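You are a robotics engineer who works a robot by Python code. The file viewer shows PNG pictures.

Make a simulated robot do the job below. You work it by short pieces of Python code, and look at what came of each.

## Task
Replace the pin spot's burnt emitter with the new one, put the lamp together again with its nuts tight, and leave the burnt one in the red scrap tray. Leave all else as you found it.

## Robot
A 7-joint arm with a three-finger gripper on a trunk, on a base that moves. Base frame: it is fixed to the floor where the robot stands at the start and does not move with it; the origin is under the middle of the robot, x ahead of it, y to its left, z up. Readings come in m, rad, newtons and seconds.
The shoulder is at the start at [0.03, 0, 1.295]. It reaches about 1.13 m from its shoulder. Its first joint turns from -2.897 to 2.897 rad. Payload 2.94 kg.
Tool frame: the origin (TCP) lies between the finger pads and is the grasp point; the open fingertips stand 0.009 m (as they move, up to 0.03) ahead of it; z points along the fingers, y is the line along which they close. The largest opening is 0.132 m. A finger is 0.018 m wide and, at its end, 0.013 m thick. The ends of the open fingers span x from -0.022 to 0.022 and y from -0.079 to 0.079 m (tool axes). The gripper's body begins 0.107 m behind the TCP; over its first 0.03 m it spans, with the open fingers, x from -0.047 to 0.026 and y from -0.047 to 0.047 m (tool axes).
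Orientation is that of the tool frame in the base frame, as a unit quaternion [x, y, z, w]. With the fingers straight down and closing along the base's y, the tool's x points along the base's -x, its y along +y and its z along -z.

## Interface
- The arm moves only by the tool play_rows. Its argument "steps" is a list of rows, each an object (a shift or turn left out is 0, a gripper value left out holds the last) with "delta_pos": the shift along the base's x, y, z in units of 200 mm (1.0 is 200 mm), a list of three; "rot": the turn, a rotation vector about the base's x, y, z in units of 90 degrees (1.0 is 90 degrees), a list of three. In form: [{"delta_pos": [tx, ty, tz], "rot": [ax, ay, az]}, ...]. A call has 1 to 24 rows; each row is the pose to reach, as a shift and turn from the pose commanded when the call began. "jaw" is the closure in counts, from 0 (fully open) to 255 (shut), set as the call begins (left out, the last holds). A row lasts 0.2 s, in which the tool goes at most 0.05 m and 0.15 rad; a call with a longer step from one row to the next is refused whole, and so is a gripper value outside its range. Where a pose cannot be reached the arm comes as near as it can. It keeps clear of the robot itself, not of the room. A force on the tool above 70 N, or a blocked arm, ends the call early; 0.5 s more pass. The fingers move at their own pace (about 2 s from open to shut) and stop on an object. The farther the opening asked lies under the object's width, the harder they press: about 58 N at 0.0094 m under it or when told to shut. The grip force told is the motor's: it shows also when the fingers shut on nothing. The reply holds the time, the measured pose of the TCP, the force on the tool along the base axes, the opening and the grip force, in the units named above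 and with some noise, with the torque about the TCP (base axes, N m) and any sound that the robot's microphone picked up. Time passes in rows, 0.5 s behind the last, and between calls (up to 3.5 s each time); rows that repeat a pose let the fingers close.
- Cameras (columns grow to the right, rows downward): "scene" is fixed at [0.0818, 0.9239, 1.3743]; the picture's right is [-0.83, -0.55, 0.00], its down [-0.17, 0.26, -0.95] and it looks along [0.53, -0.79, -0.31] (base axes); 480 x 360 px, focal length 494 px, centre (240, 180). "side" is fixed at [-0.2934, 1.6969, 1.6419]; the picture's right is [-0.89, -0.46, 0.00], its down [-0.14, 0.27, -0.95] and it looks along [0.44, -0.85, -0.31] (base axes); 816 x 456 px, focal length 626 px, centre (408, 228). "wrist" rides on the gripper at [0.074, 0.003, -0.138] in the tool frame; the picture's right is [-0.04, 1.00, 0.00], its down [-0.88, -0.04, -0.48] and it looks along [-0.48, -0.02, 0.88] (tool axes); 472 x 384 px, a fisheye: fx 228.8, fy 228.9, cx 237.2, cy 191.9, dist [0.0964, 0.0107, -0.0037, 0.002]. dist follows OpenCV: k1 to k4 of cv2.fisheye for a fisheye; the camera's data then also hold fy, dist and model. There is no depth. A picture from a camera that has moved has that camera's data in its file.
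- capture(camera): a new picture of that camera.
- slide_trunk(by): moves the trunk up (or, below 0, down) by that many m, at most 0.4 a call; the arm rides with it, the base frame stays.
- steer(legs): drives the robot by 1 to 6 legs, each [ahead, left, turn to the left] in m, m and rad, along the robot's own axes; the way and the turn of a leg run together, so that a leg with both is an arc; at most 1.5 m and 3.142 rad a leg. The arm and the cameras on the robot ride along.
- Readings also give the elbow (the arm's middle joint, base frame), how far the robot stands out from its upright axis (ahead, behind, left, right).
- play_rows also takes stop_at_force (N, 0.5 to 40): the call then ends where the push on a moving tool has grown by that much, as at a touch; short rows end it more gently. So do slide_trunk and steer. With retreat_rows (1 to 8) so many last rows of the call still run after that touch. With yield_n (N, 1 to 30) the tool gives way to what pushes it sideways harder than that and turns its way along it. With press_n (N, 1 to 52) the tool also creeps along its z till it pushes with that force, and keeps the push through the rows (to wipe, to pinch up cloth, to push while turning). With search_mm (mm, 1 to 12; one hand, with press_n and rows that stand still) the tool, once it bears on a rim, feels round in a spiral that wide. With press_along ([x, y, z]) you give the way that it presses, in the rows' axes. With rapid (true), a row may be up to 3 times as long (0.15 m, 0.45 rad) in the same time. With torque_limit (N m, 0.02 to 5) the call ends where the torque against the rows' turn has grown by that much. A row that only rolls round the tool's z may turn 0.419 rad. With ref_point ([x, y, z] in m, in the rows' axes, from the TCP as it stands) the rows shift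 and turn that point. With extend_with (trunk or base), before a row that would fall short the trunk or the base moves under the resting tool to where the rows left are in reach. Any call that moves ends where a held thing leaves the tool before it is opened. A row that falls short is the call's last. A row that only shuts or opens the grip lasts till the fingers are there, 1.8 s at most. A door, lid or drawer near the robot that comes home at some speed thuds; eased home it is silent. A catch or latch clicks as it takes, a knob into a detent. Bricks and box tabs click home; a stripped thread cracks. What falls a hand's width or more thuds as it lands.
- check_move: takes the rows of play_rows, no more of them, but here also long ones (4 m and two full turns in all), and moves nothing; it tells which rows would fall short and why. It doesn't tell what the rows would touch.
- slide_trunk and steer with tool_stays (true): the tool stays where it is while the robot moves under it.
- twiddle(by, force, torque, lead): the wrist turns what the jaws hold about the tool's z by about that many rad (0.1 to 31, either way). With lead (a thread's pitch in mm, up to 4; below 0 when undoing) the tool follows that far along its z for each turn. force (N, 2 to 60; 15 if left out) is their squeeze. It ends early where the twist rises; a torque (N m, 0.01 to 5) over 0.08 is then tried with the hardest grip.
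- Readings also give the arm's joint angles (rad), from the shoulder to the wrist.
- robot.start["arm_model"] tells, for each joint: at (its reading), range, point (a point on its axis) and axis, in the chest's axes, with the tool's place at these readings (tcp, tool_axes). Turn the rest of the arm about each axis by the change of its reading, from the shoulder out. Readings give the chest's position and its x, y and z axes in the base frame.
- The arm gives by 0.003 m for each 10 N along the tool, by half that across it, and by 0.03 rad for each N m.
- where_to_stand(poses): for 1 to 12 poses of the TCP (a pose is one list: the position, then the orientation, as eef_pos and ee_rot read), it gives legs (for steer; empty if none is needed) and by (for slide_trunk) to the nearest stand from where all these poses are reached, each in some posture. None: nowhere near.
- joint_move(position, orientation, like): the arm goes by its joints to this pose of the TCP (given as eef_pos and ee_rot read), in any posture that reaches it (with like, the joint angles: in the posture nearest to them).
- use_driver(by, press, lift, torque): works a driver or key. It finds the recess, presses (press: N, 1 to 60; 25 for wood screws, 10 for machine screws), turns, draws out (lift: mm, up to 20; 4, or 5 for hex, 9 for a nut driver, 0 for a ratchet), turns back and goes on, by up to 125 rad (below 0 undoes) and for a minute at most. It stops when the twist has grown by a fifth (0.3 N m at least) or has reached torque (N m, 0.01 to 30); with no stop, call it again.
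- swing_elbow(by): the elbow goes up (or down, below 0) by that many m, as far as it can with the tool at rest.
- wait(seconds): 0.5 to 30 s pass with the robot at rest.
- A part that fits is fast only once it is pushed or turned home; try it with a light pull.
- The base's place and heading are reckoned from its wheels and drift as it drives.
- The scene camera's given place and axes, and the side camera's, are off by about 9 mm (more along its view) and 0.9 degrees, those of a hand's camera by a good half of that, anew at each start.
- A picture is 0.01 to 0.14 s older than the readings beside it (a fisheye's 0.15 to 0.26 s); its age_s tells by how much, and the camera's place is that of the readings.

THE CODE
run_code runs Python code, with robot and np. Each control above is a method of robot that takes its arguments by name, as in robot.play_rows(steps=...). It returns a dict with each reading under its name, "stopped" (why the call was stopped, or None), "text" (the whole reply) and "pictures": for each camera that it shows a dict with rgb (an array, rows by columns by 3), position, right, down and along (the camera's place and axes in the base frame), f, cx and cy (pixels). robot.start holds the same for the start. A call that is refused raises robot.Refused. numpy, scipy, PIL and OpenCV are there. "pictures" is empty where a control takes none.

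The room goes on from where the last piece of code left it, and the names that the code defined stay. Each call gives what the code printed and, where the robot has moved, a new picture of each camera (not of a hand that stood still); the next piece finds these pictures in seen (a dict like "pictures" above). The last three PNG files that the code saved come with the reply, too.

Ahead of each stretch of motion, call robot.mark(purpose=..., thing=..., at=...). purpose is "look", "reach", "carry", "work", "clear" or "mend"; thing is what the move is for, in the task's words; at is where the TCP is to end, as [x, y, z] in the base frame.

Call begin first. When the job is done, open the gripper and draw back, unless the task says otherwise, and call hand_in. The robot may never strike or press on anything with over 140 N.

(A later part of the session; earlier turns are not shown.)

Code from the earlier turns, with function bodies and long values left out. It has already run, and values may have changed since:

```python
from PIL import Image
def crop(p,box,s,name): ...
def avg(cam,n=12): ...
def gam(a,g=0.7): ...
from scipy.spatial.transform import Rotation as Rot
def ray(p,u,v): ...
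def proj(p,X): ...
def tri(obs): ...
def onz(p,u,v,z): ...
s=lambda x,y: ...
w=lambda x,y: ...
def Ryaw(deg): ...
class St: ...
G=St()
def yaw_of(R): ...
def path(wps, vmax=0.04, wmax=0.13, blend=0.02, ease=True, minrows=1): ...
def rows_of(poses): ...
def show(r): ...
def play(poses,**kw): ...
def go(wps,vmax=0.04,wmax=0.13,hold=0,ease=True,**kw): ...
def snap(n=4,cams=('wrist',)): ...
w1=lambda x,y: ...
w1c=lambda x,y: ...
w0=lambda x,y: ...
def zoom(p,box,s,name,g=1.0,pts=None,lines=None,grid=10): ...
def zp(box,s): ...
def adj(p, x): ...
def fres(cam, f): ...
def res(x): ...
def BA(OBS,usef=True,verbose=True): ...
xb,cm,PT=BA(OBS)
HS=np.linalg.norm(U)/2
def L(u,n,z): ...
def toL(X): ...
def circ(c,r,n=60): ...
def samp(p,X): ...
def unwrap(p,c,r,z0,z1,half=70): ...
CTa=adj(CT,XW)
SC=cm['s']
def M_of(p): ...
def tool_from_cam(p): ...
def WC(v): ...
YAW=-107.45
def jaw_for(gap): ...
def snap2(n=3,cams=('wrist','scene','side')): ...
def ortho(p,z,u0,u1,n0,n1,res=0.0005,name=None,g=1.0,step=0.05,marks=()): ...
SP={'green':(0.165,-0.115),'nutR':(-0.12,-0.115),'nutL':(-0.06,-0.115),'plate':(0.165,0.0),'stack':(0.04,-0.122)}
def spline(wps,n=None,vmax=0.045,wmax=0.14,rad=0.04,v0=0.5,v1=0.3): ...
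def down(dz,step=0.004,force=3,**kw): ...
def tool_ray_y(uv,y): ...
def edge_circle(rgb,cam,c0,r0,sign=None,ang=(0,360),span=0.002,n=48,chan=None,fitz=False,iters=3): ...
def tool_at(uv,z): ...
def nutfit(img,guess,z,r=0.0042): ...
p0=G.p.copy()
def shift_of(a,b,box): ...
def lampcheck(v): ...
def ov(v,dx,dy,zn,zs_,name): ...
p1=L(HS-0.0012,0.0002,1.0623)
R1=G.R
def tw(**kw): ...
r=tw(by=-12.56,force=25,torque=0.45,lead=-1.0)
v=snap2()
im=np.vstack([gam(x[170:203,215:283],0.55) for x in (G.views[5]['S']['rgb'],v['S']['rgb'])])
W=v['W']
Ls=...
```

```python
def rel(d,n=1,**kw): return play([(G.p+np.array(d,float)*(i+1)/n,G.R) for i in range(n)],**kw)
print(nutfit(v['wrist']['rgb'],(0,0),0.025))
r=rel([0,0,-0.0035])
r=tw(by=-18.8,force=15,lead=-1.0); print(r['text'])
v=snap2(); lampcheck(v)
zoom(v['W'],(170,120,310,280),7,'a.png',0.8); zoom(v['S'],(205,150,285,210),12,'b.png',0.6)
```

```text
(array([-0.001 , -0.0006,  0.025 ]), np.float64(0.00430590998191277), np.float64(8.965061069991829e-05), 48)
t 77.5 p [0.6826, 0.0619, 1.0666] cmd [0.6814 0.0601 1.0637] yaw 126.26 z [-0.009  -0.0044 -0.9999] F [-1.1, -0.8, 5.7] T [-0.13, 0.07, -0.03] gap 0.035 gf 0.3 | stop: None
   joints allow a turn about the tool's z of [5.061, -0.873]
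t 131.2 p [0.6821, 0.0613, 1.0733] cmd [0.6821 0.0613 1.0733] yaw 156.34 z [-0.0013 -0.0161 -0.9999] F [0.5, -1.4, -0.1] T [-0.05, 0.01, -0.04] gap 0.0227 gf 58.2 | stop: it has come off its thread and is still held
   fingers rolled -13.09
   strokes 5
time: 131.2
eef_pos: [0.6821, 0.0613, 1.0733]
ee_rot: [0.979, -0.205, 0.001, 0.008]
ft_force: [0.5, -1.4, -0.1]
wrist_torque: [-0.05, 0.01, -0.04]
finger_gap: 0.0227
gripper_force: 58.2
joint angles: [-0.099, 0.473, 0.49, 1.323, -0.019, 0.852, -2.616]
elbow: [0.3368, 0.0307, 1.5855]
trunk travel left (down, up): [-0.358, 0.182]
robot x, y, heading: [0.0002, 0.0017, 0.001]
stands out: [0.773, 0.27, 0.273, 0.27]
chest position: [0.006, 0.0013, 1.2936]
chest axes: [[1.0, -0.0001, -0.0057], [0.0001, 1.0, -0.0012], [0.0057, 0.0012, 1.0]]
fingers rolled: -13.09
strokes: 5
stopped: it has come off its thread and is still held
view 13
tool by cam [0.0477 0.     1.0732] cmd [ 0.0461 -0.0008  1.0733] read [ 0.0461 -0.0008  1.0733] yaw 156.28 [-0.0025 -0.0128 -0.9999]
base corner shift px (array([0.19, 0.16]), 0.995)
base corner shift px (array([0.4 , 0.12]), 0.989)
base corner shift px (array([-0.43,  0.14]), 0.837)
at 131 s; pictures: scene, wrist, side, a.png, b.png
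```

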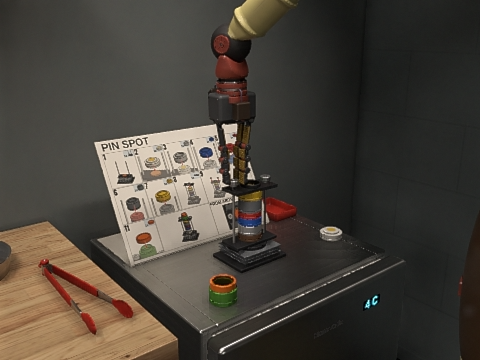

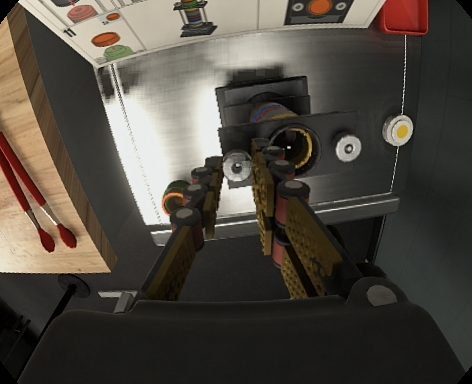

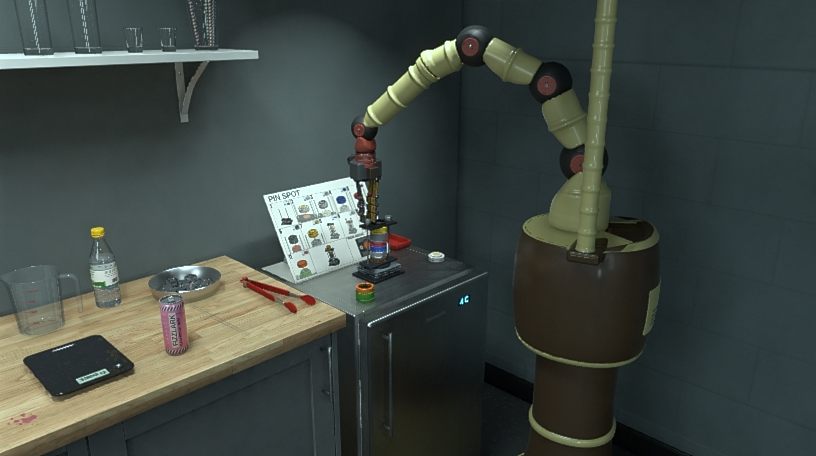

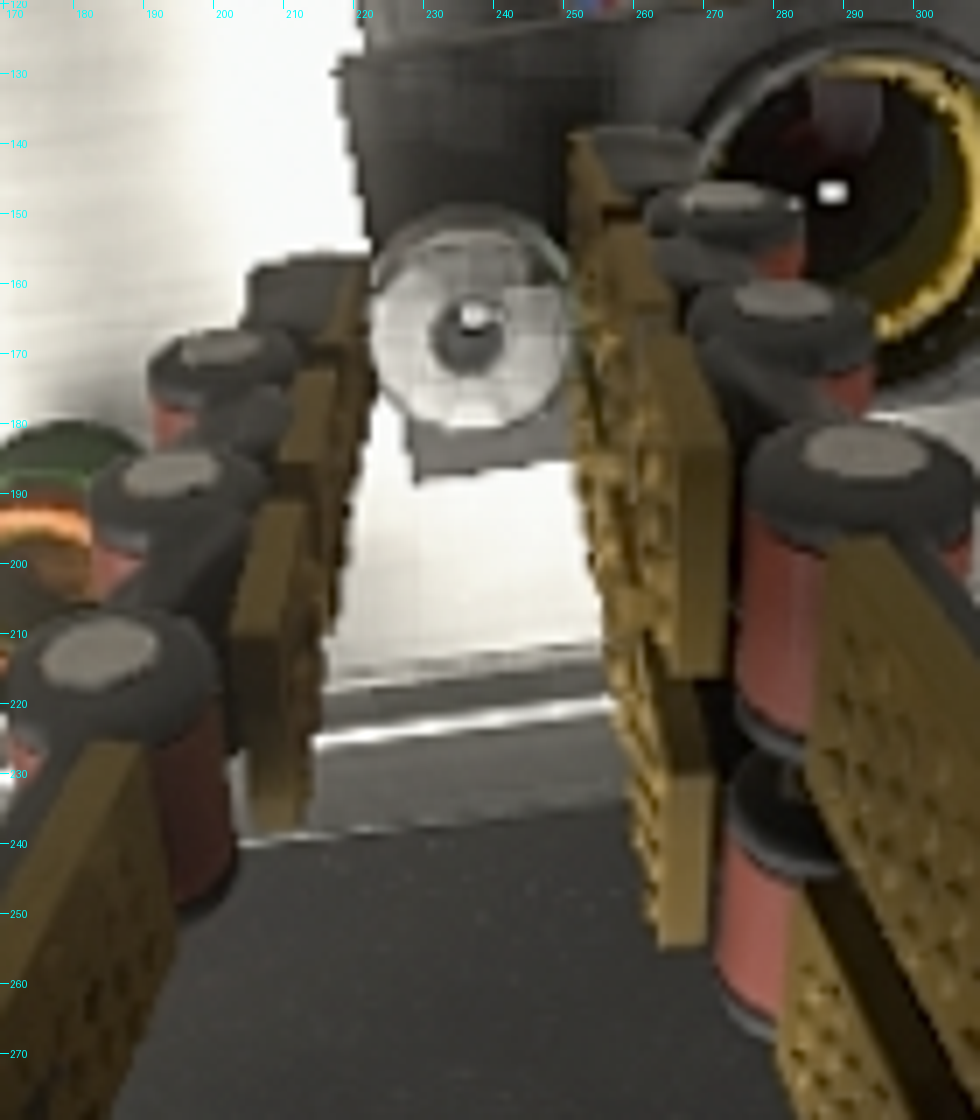

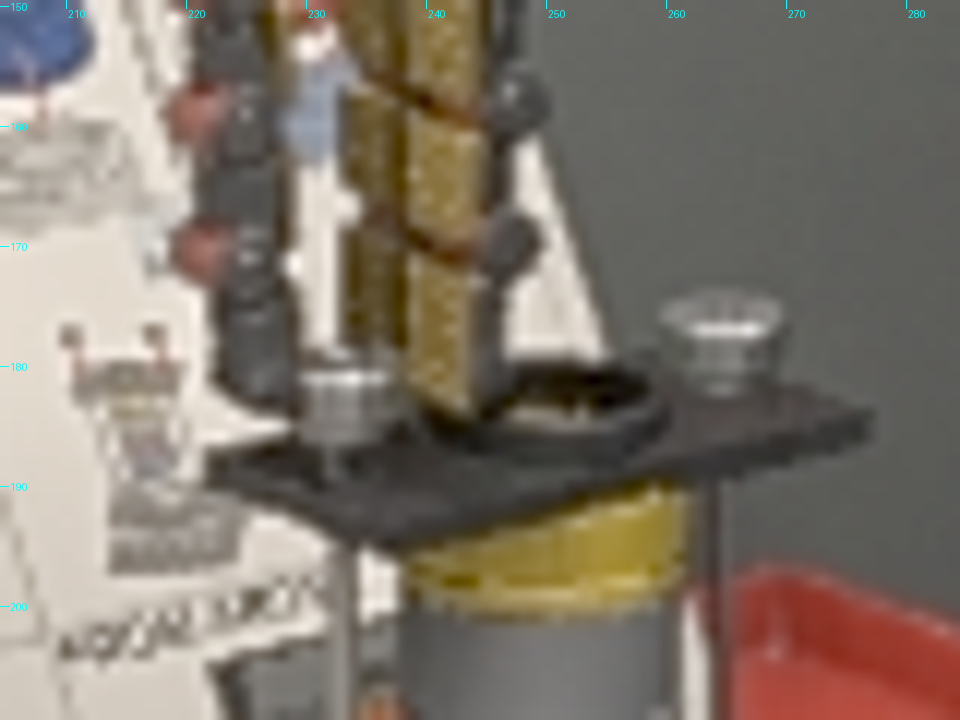

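```python
print(nutfit(v['wrist']['rgb'],(0,0),0.025))
p_,R_=tool_from_cam(v['W']); G.p=(G.p+p_)/2; G.R=Rot.concatenate([G.R,R_]).mean()
RB=Ryaw(YAW+180)
u,n=SP['nutL']
robot.mark(purpose='carry',thing='left nut',at=L(u,n,0.887).tolist())
p0=G.p.copy(); R0=G.R
ps=[(p0+[0,0,dz],R0) for dz in (0.003,0.008,0.015)]
keep=(G.p,G.R); G.p,G.R=ps[-1]
ps+=spline([(p0+[0,0,0.04],Ryaw(150)),(L(-0.035,-0.11,1.10),Ryaw(95)),(L(u,n,1.0),RB),(L(u,n,0.896),RB)],v0=0.35)
G.p,G.R=keep
print(len(ps)); r=play(ps)
r=down(0.016,force=3)
v=snap2()
zoom(v['W'],(170,120,310,280),7,'a.png',0.8); zoom(v['S'],(230,200,350,300),9,'b.png',0.6)
```

```text
(array([-0.0002,  0.0001,  0.025 ]), np.float64(0.004991092777632774), np.float64(0.00020008349510658397), 48)
18
t 135.1 p [0.5391, -0.0054, 0.8952] cmd [ 0.5413 -0.0057  0.896 ] yaw 72.59 z [ 0.0024 -0.0032 -1.    ] F [-0.3, -0.4, 1.5] T [0.03, -0.01, -0.03] gap 0.0227 gf 58.0 | stop: None
   joints allow a turn about the tool's z of [4.189, -1.745]
t 136.5 p [0.5403, -0.0077, 0.8879] cmd [ 0.5403 -0.0077  0.8879] yaw 72.59 z [ 0.0019 -0.006  -1.    ] F [0.4, -0.4, 0.4] T [0.02, 0.0, 0.02] gap 0.0227 gf 57.8 | stop: stopped in row 4: the force on the tool changed by as much as was asked; the commanded pose now lies on the row's line, as far along as the tool got
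   joints allow a turn about the tool's z of [4.189, -1.745]
   stopped in row 4 the force on the tool changed by as much as was asked; the commanded pose now lies on the row's line, as far along as the tool got
view 14
tool by cam [-0.0579 -0.1151  0.8875] cmd [-0.06   -0.115   0.8879] read [-0.0623 -0.1154  0.8879] yaw 72.76 [ 0.0032 -0.0043 -1.    ]
at 136 s; pictures: scene, wrist, side, a.png, b.png
```

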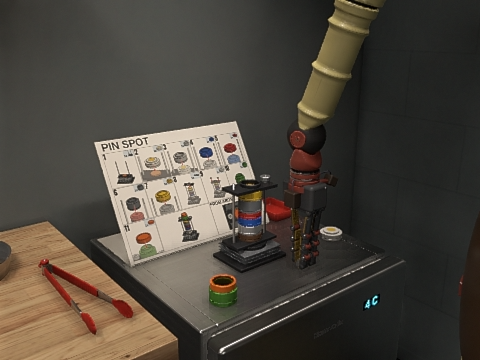

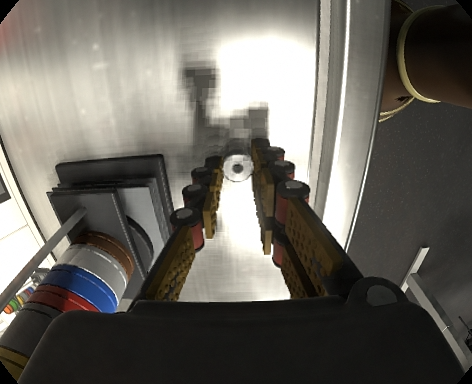

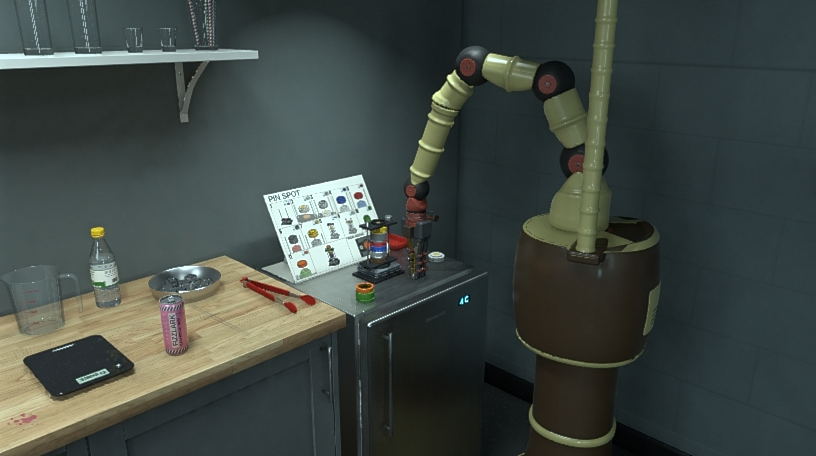

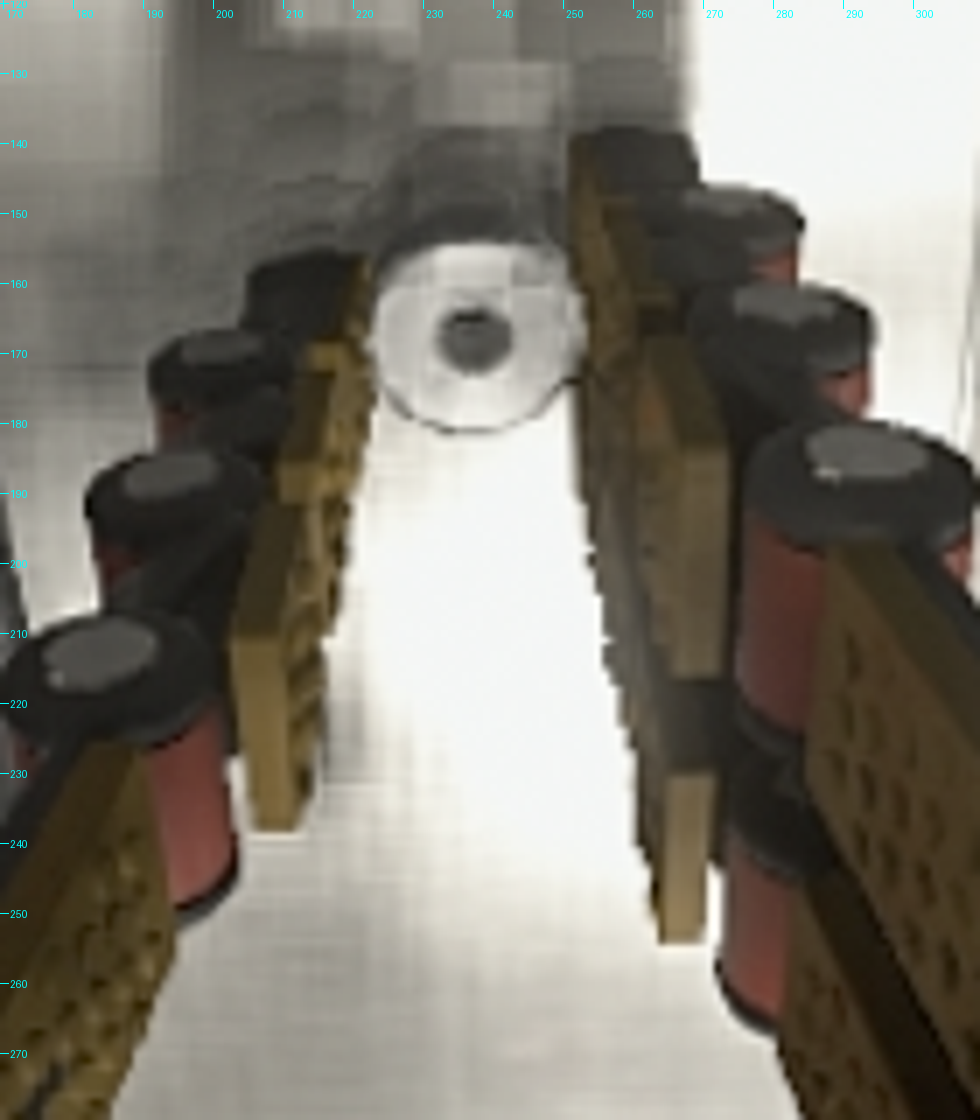

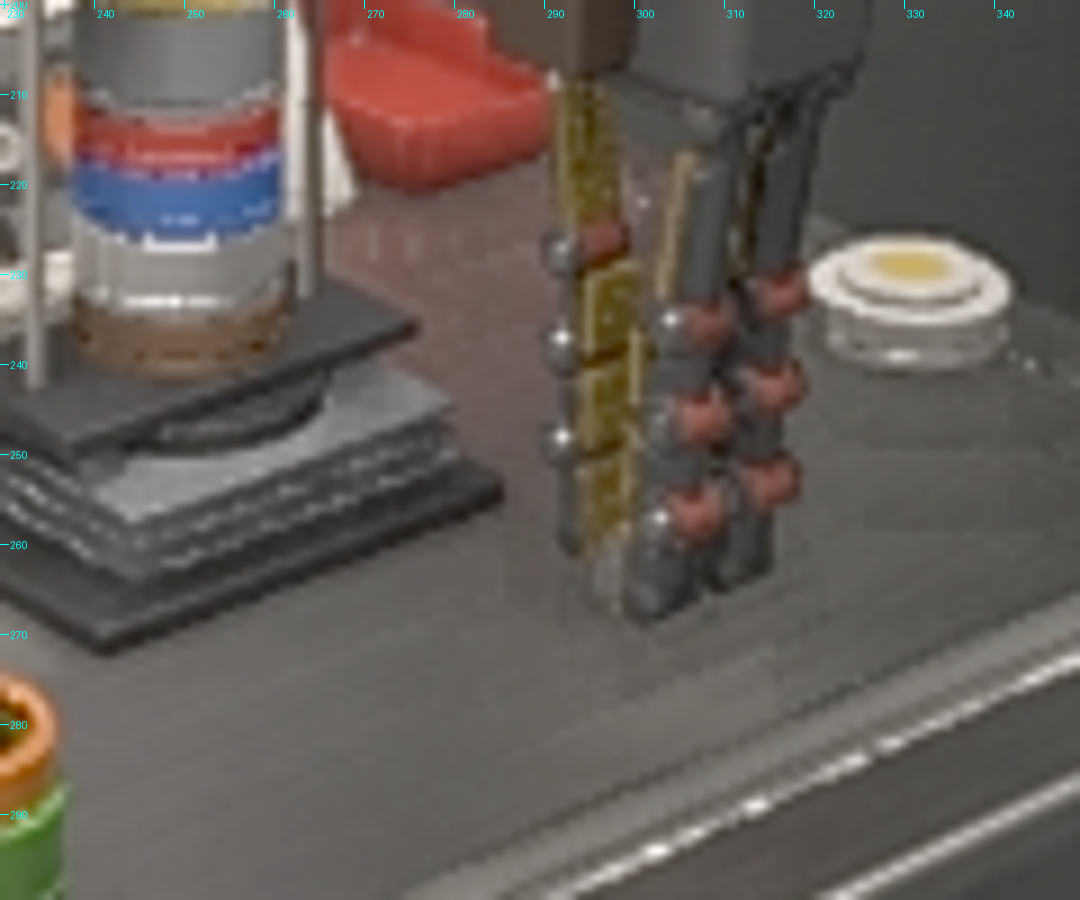

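```python
def finger_lines(p,R,gap,tip):
    Ls=[]
    for x0,x1,sg in ((-0.009,0.009,-1),(0.004,0.022,1),(-0.022,-0.004,1)):
        y0,y1=sg*gap/2,sg*(gap/2+0.013)
        Ls.append(p+R.apply([[x0,y0,tip],[x1,y0,tip],[x1,y1,tip],[x0,y1,tip],[x0,y0,tip]]))
    return Ls
ims=[]
for i,box in ((12,(212,160,262,200)),(7,(212,150,262,190)),(2,(222,128,282,168)),(13,(212,160,262,200))):
    vv=G.views[i]; p_,R_=tool_from_cam(WC(vv)); p_=(p_+np.array(vv['r']['eef_pos']))/2; gp=vv['r']['finger_gap']
    tip=0.030-(0.06-np.sqrt(0.06**2-(gp/2-0.02)**2))
    ims.append(zoom(vv['scene']['rgb'],box,12,'t.png',0.55,lines=[proj(SC,l) for l in finger_lines(p_,R_,gp,tip)]))
im=Image.new('RGB',(1340,960)); 
for k,x in enumerate(ims): im.paste(x,((k%2)*730,(k//2)*480))
im.save('a.png'); import os; os.remove('t.png')
```

```text
at 136 s; pictures: a.png
```

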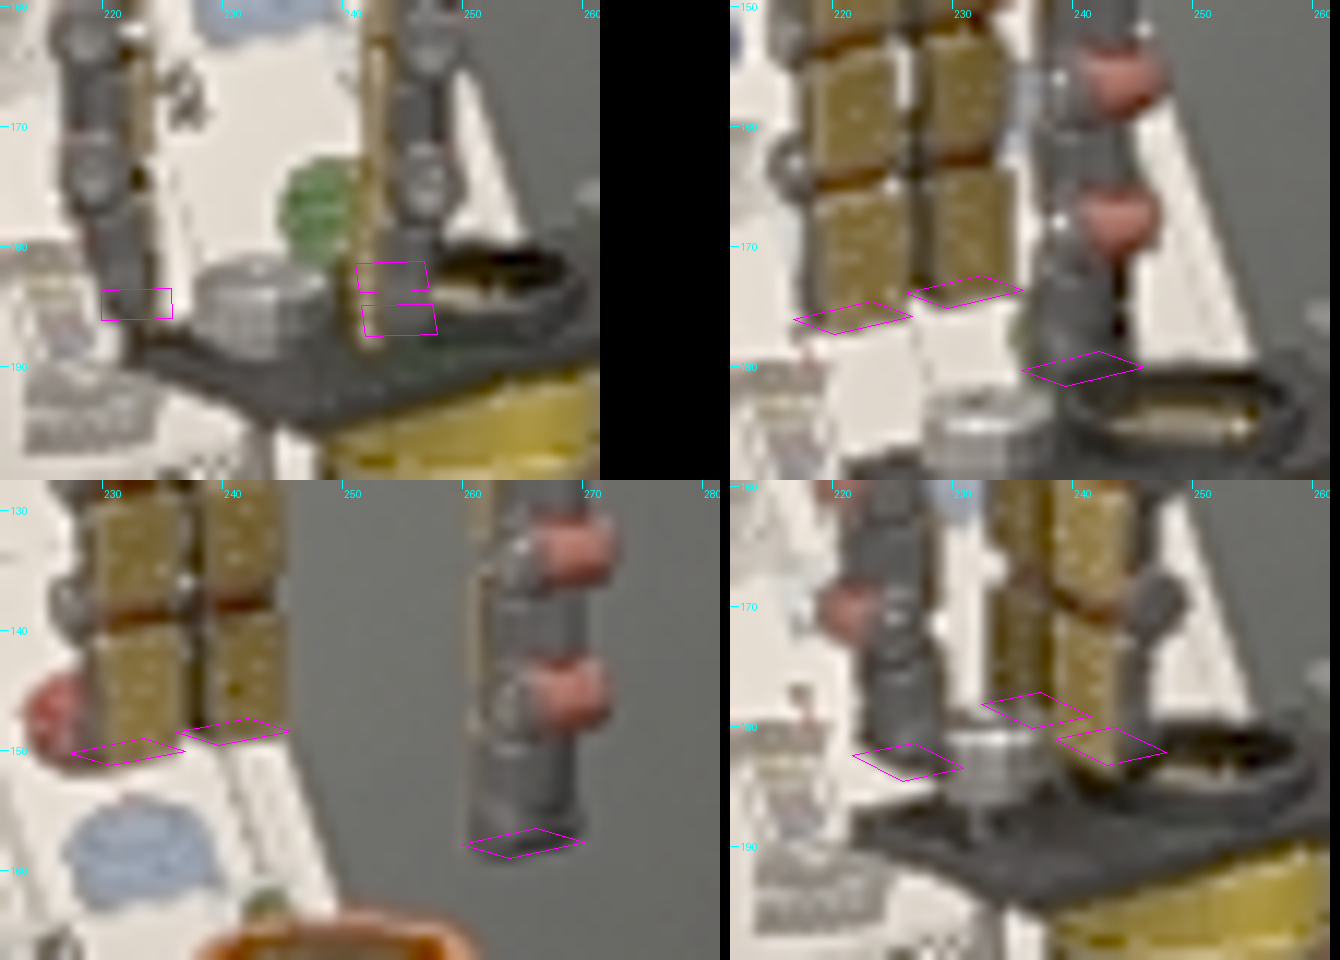

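```python
G.put['nutL']=G.p.copy()
u,n=SP['nutL']
robot.mark(purpose='clear',thing='left nut',at=(G.p+[0,0,0.04]).tolist())
r=play([(G.p,G.R)],jaw=jaw_for(0.036))
tgt=L(-HS-0.0008,-0.0002,1.080); R5=Ryaw(-2)
robot.mark(purpose='reach',thing='right nut',at=tgt.tolist())
ps=spline([(L(u,n,0.95),RB),(L(u,n+0.01,1.10),Ryaw(40)),(L(-HS-0.0008,-0.0002,1.105),R5),(tgt,R5)],v0=0.3,v1=0.15); ps+=[ps[-1]]
r=play(ps)
v=snap2()
W=v['W']
Ls=[circ(L(HS,0,1.039),0.003),circ(L(-HS,0,1.039),0.0118),circ(L(0,0,1.032),0.0235),np.array([L(a,b,1.0245) for a,b in ((0.06,0.028),(0.06,-0.028),(-0.06,-0.028),(-0.06,0.028),(0.06,0.028))])]
zoom(W,(190,90,390,230),7,'a.png',0.7,lines=[proj(W,l) for l in Ls]); zoom(v['S'],(205,150,285,210),12,'b.png',0.6)
print(nutfit(v['wrist']['rgb'],(0,0),0.041))
```

```text
t 137.3 p [0.5391, -0.0062, 0.8873] cmd [ 0.5413 -0.0057  0.8879] yaw 72.59 z [ 0.0019 -0.006  -1.    ] F [0.2, -0.3, 0.2] T [-0.01, 0.01, 0.0] gap 0.0349 gf 0.1 | stop: None
   mean force [0.11, -0.01, 0.27]
   joints allow a turn about the tool's z of [4.189, -1.745]
t 140.6 p [0.6506, -0.0295, 1.0803] cmd [ 0.6544 -0.0287  1.08  ] yaw -1.95 z [-0.0021 -0.004  -1.    ] F [0.4, 0.4, 0.0] T [0.0, -0.02, -0.01] gap 0.0349 gf 0.1 | stop: None
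   joints allow a turn about the tool's z of [2.967, -2.967]
view 15
tool by cam [-0.0484 -0.0035  1.08  ] cmd [-0.0481 -0.0002  1.08  ] read [-0.05   -0.0036  1.0803] yaw -1.98 [-0.0001 -0.005  -1.    ]
(array([-0.0027,  0.0005,  0.041 ]), np.float64(0.004091635648447968), np.float64(9.22768886808009e-05), 48)
at 141 s; pictures: scene, wrist, side, a.png, b.png
```

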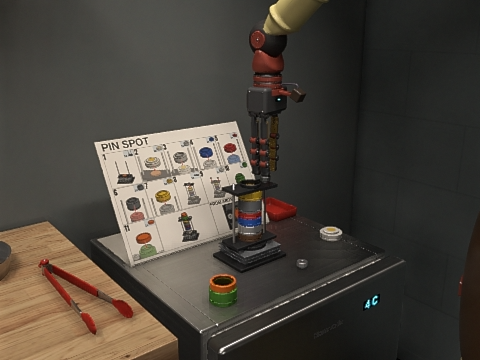

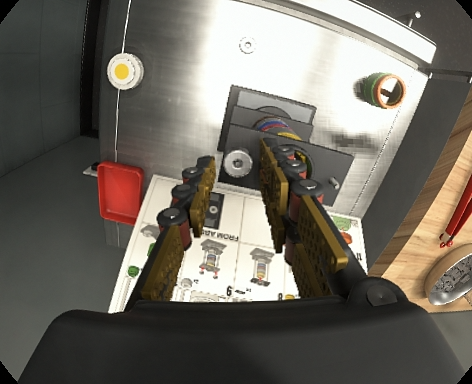

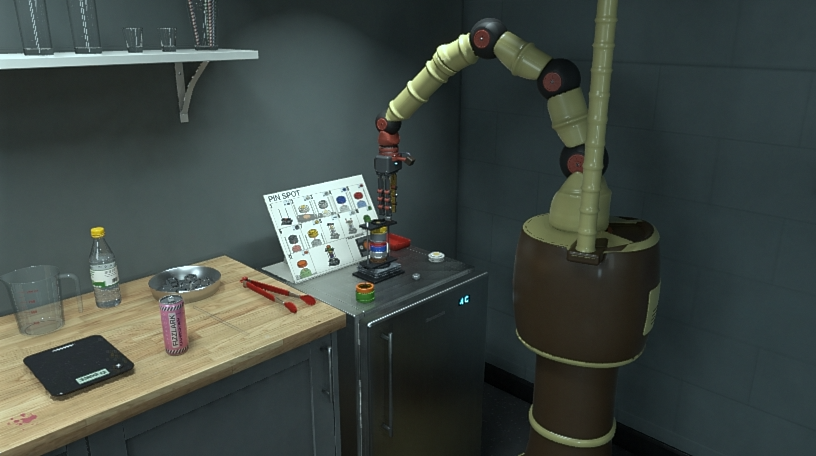

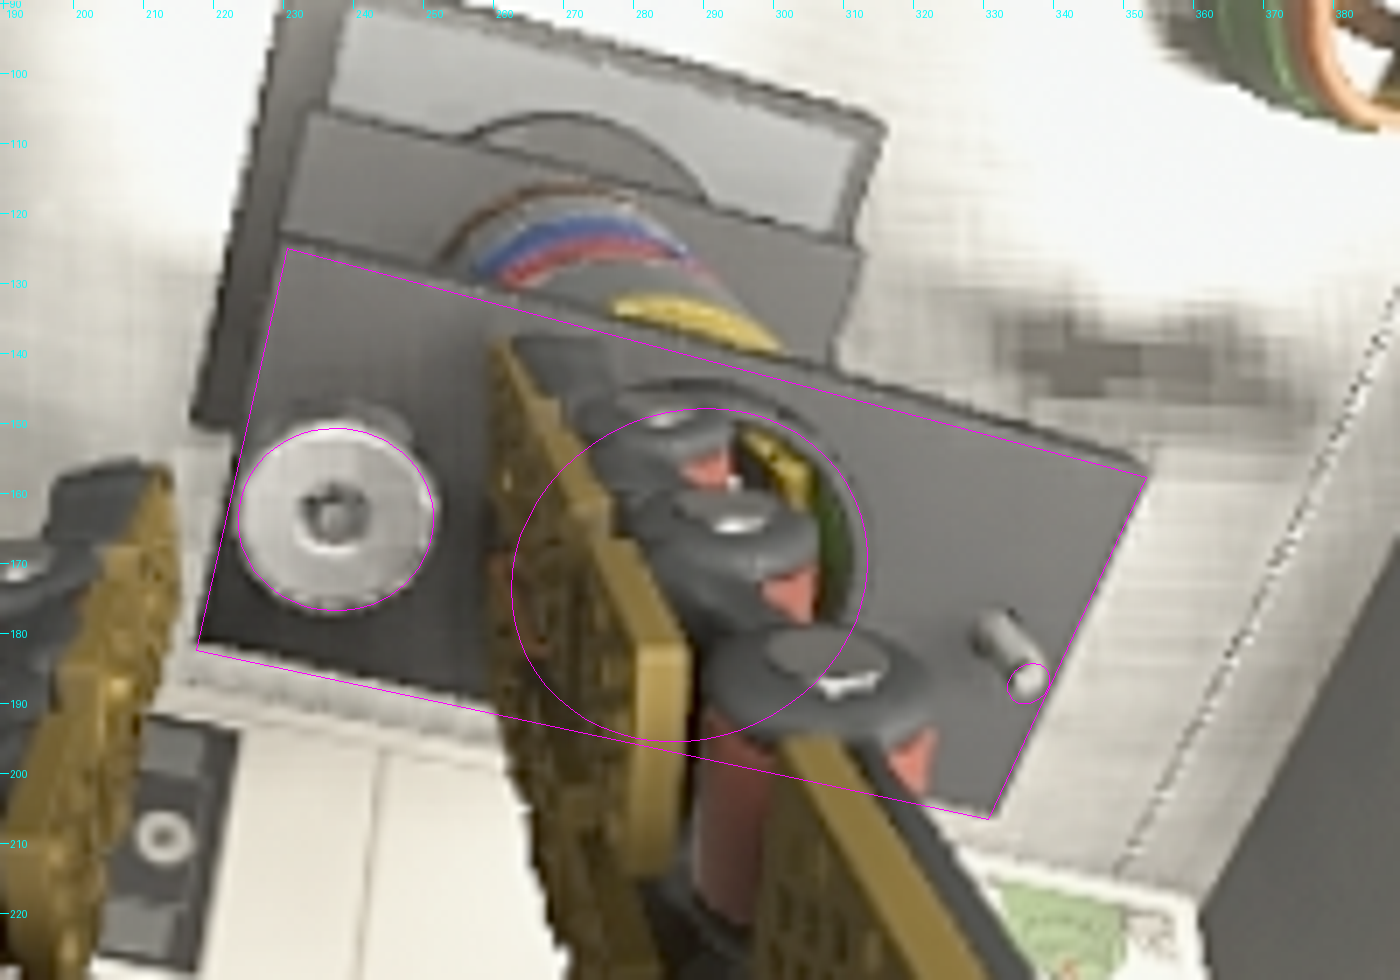

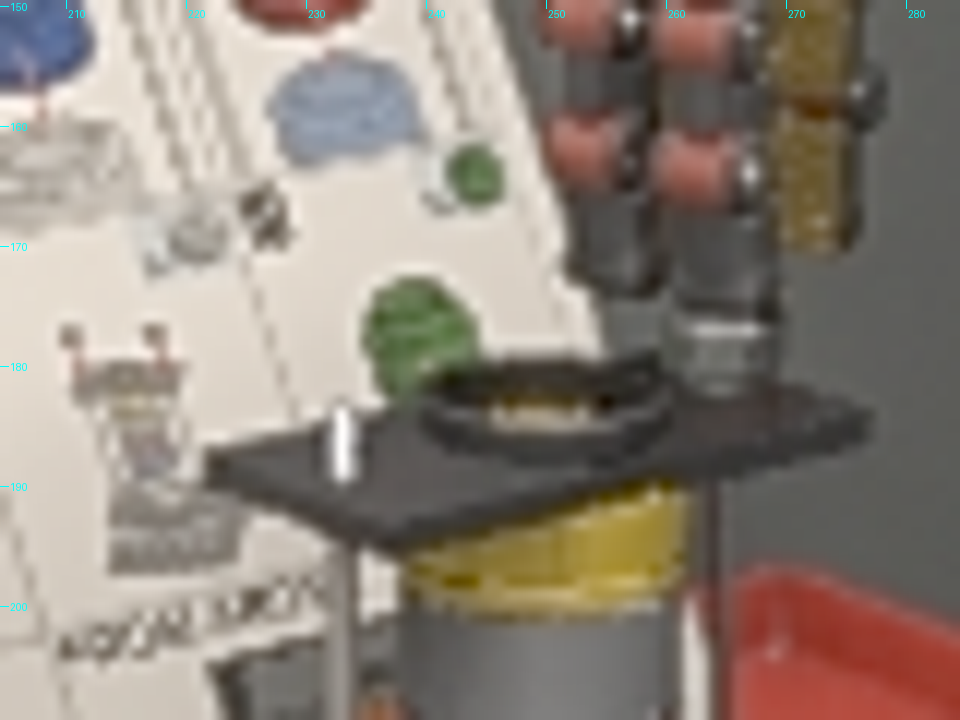

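```python
def sync(v,pos=True,rot=True):
    p_,R_=tool_from_cam(v['W'])
    if pos: G.p=(np.array(v['r']['eef_pos'])+p_)/2
    if rot: G.R=Rot.concatenate([Rot.from_quat(v['r']['ee_rot']),R_]).mean()
sync(v)
tgt=G.p+[0.0027,0.0003,0]; tgt[2]=1.0648
robot.mark(purpose='reach',thing='right nut',at=tgt.tolist())
r=play([(np.r_[tgt[:2],z],R5) for z in (1.075,1.070,1.066,1.0648,1.0648)],stop_at_force=3)
v=snap2(); print(nutfit(v['wrist']['rgb'],(0,0),0.0258))
zoom(v['W'],(170,120,310,280),7,'a.png',0.8,lines=[proj(CTa,circ([0,0,0.0258],0.0118))]); zoom(v['S'],(215,150,295,210),12,'b.png',0.6)
```

```text
t 141.7 p [0.6552, -0.0281, 1.066] cmd [ 0.6536 -0.0285  1.0648] yaw -1.95 z [-0.002 -0.002 -1.   ] F [-0.6, -0.3, 1.7] T [0.01, 0.0, 0.05] gap 0.0349 gf 0.1 | stop: None
   joints allow a turn about the tool's z of [2.967, -2.967]
view 16
tool by cam [-0.0468  0.0009  1.0657] cmd [-0.0481 -0.001   1.0648] read [-0.0472  0.0004  1.066 ] yaw -1.88 [-0.001  -0.0036 -1.    ]
(array([ 0.0002, -0.0001,  0.0258]), np.float64(0.004186353376883444), np.float64(4.769707052524252e-05), 48)
at 142 s; pictures: scene, wrist, side, a.png, b.png
```

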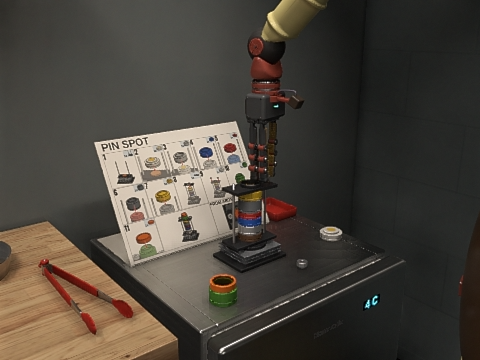

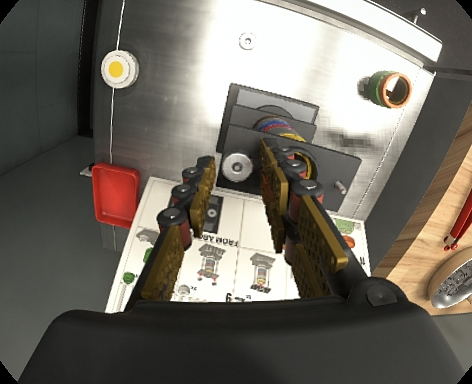

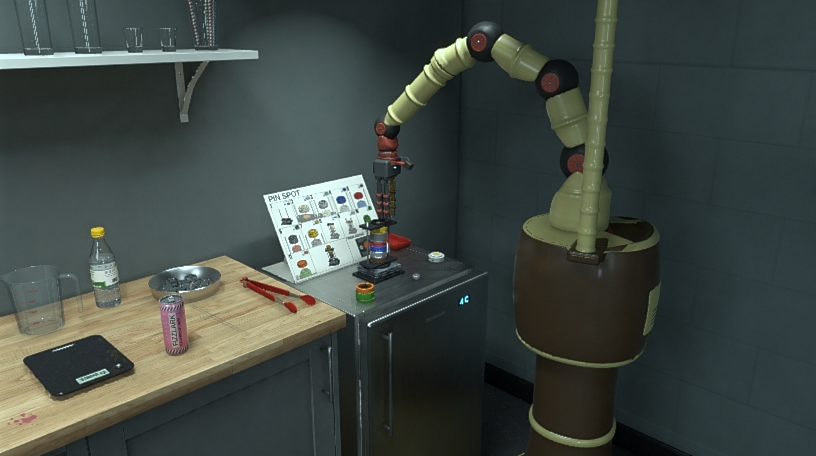

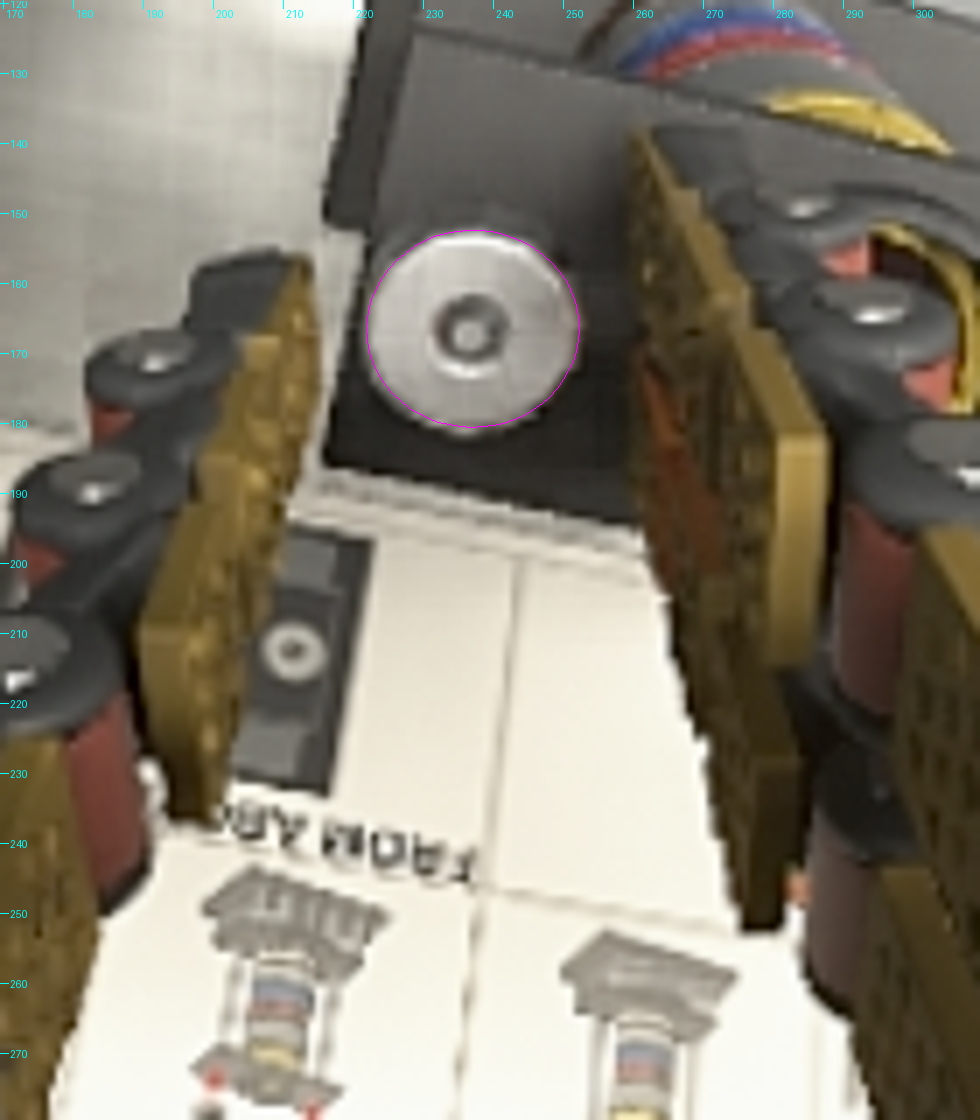

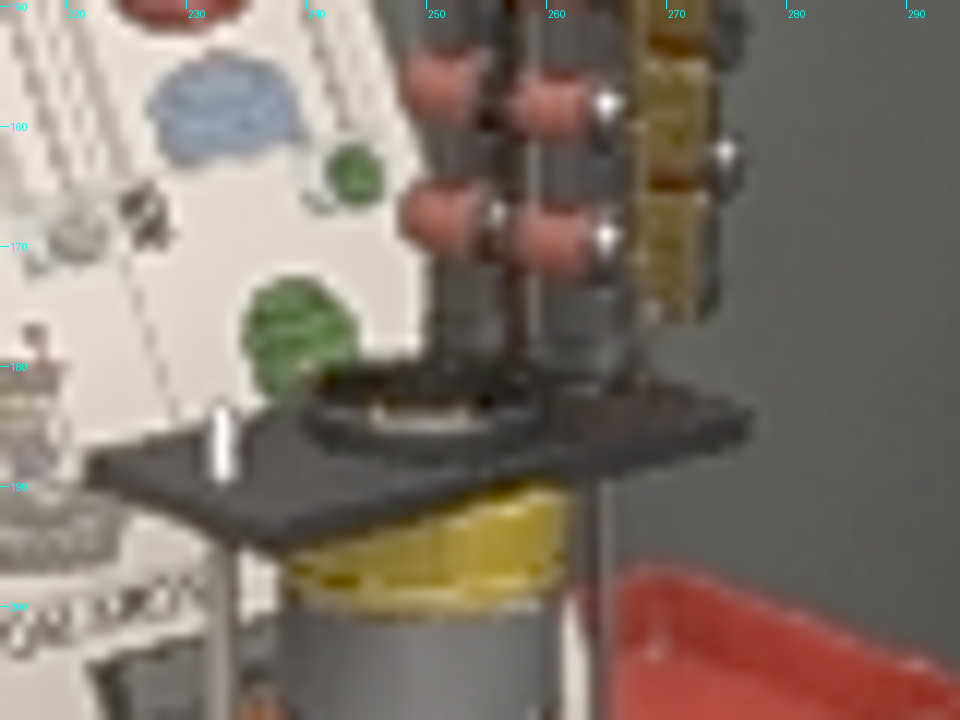

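```python
G.pick['nutR']=G.p.copy()
robot.mark(purpose='work',thing='right nut',at=(G.p+[0,0,0.008]).tolist())
r=tw(by=-31,force=18,torque=0.45,lead=-1.0); print(r['text'])
v=snap2(); lampcheck(v)
zoom(v['W'],(170,120,310,280),7,'a.png',0.8,lines=[proj(CTa,circ([0,0,0.0258],0.0118))]); zoom(v['S'],(215,150,295,210),12,'b.png',0.6)
```

```text
t 214.1 p [0.6542, -0.0295, 1.0683] cmd [ 0.6542 -0.0295  1.0683] yaw 147.48 z [ 0.0011  0.0038 -1.    ] F [-0.1, -0.3, -0.3] T [-0.02, 0.0, -0.02] gap 0.0349 gf 0.0 | stop: None
   mean force [0.59, 0.26, -0.47]
   fingers rolled -18.326
   strokes 7
time: 214.1
eef_pos: [0.6542, -0.0295, 1.0683]
ee_rot: [0.96, -0.28, 0.0, -0.002]
ft_force: [-0.1, -0.3, -0.3]
mean force: [0.59, 0.26, -0.47]
wrist_torque: [-0.02, 0.0, -0.02]
finger_gap: 0.0349
gripper_force: 0.0
joint angles: [0.049, 0.403, 0.536, 1.405, 0.005, 0.791, -2.627]
elbow: [0.3231, -0.014, 1.6004]
trunk travel left (down, up): [-0.358, 0.182]
robot x, y, heading: [0.0002, 0.0017, 0.001]
stands out: [0.739, 0.27, 0.272, 0.27]
chest position: [0.0068, 0.002, 1.2948]
chest axes: [[1.0, 0.0, -0.0053], [0.0, 1.0, -0.0007], [0.0053, 0.0007, 1.0]]
fingers rolled: -18.326
strokes: 7
view 17
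tool by cam [-0.0463  0.0004  1.0674] cmd [-0.0489 -0.0002  1.0683] read [-0.0489 -0.0002  1.0683] yaw 147.53 [ 0.0007  0.005  -1.    ]
base corner shift px (array([0.2 , 0.14]), 0.993)
base corner shift px (array([0.35, 0.04]), 0.988)
base corner shift px (array([-0.07, -0.05]), 0.93)
at 214 s; pictures: scene, wrist, side, a.png, b.png
```

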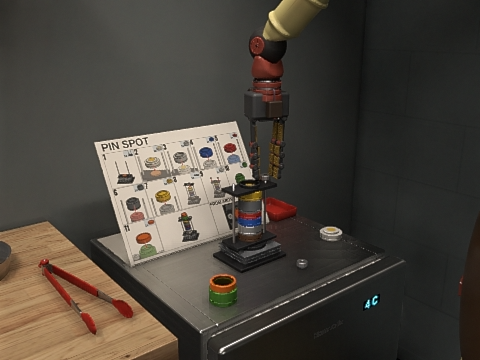

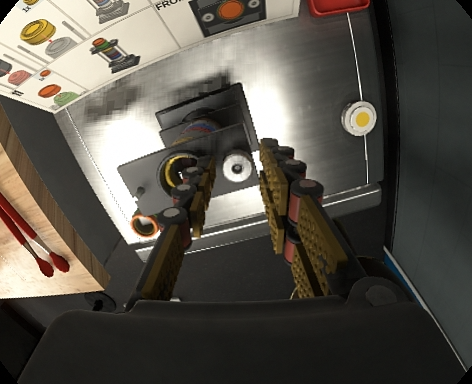

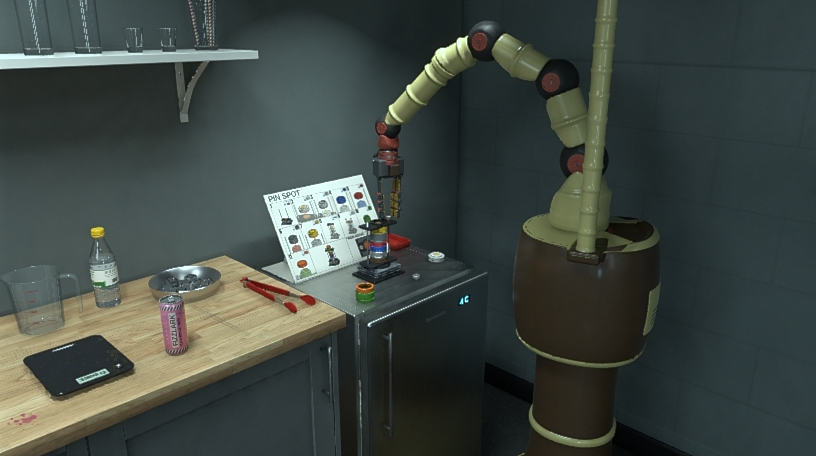

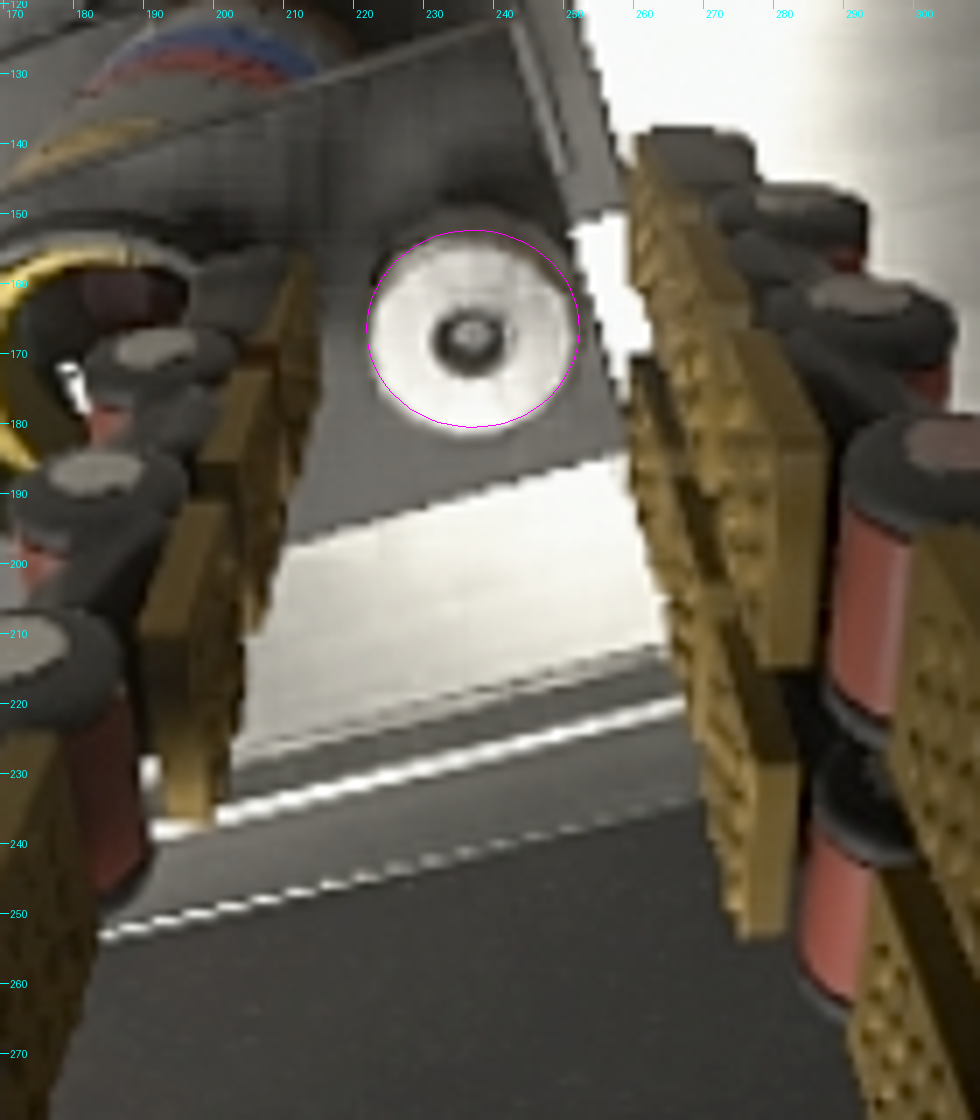

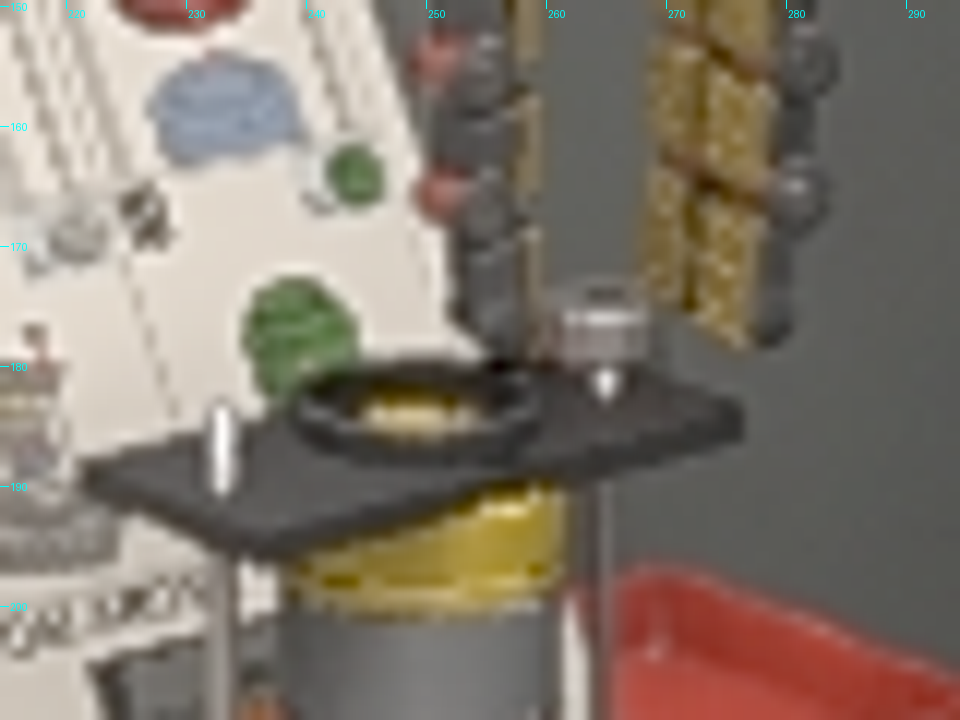

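```python
r=tw(by=-18,force=15,lead=-1.0)
v=snap2(); lampcheck(v); print(nutfit(v['wrist']['rgb'],(0,0),0.025))
zoom(v['W'],(170,120,310,280),7,'a.png',0.8,lines=[proj(CTa,circ([0,0,0.025],0.0118))]); zoom(v['S'],(215,150,295,210),12,'b.png',0.6)
```

```text
t 276.3 p [0.6552, -0.0286, 1.0737] cmd [ 0.6552 -0.0286  1.0737] yaw -10.21 z [ 0.0114 -0.007  -0.9999] F [-1.6, 0.1, 0.1] T [-0.04, 0.03, 0.0] gap 0.0232 gf 57.6 | stop: it has come off its thread and is still held
   fingers rolled -10.856
   strokes 6
view 18
tool by cam [-0.0456  0.0007  1.0727] cmd [-0.0477  0.0005  1.0737] read [-0.0477  0.0005  1.0737] yaw -10.13 [ 0.0122 -0.0092 -0.9999]
base corner shift px (array([0.17, 0.15]), 0.994)
base corner shift px (array([0.33, 0.  ]), 0.985)
base corner shift px (array([-0.23, -0.02]), 0.91)
(array([-0.0013,  0.    ,  0.025 ]), np.float64(0.004172295729175962), np.float64(0.00012390025381295517), 48)
at 276 s; pictures: scene, wrist, side, a.png, b.png
```

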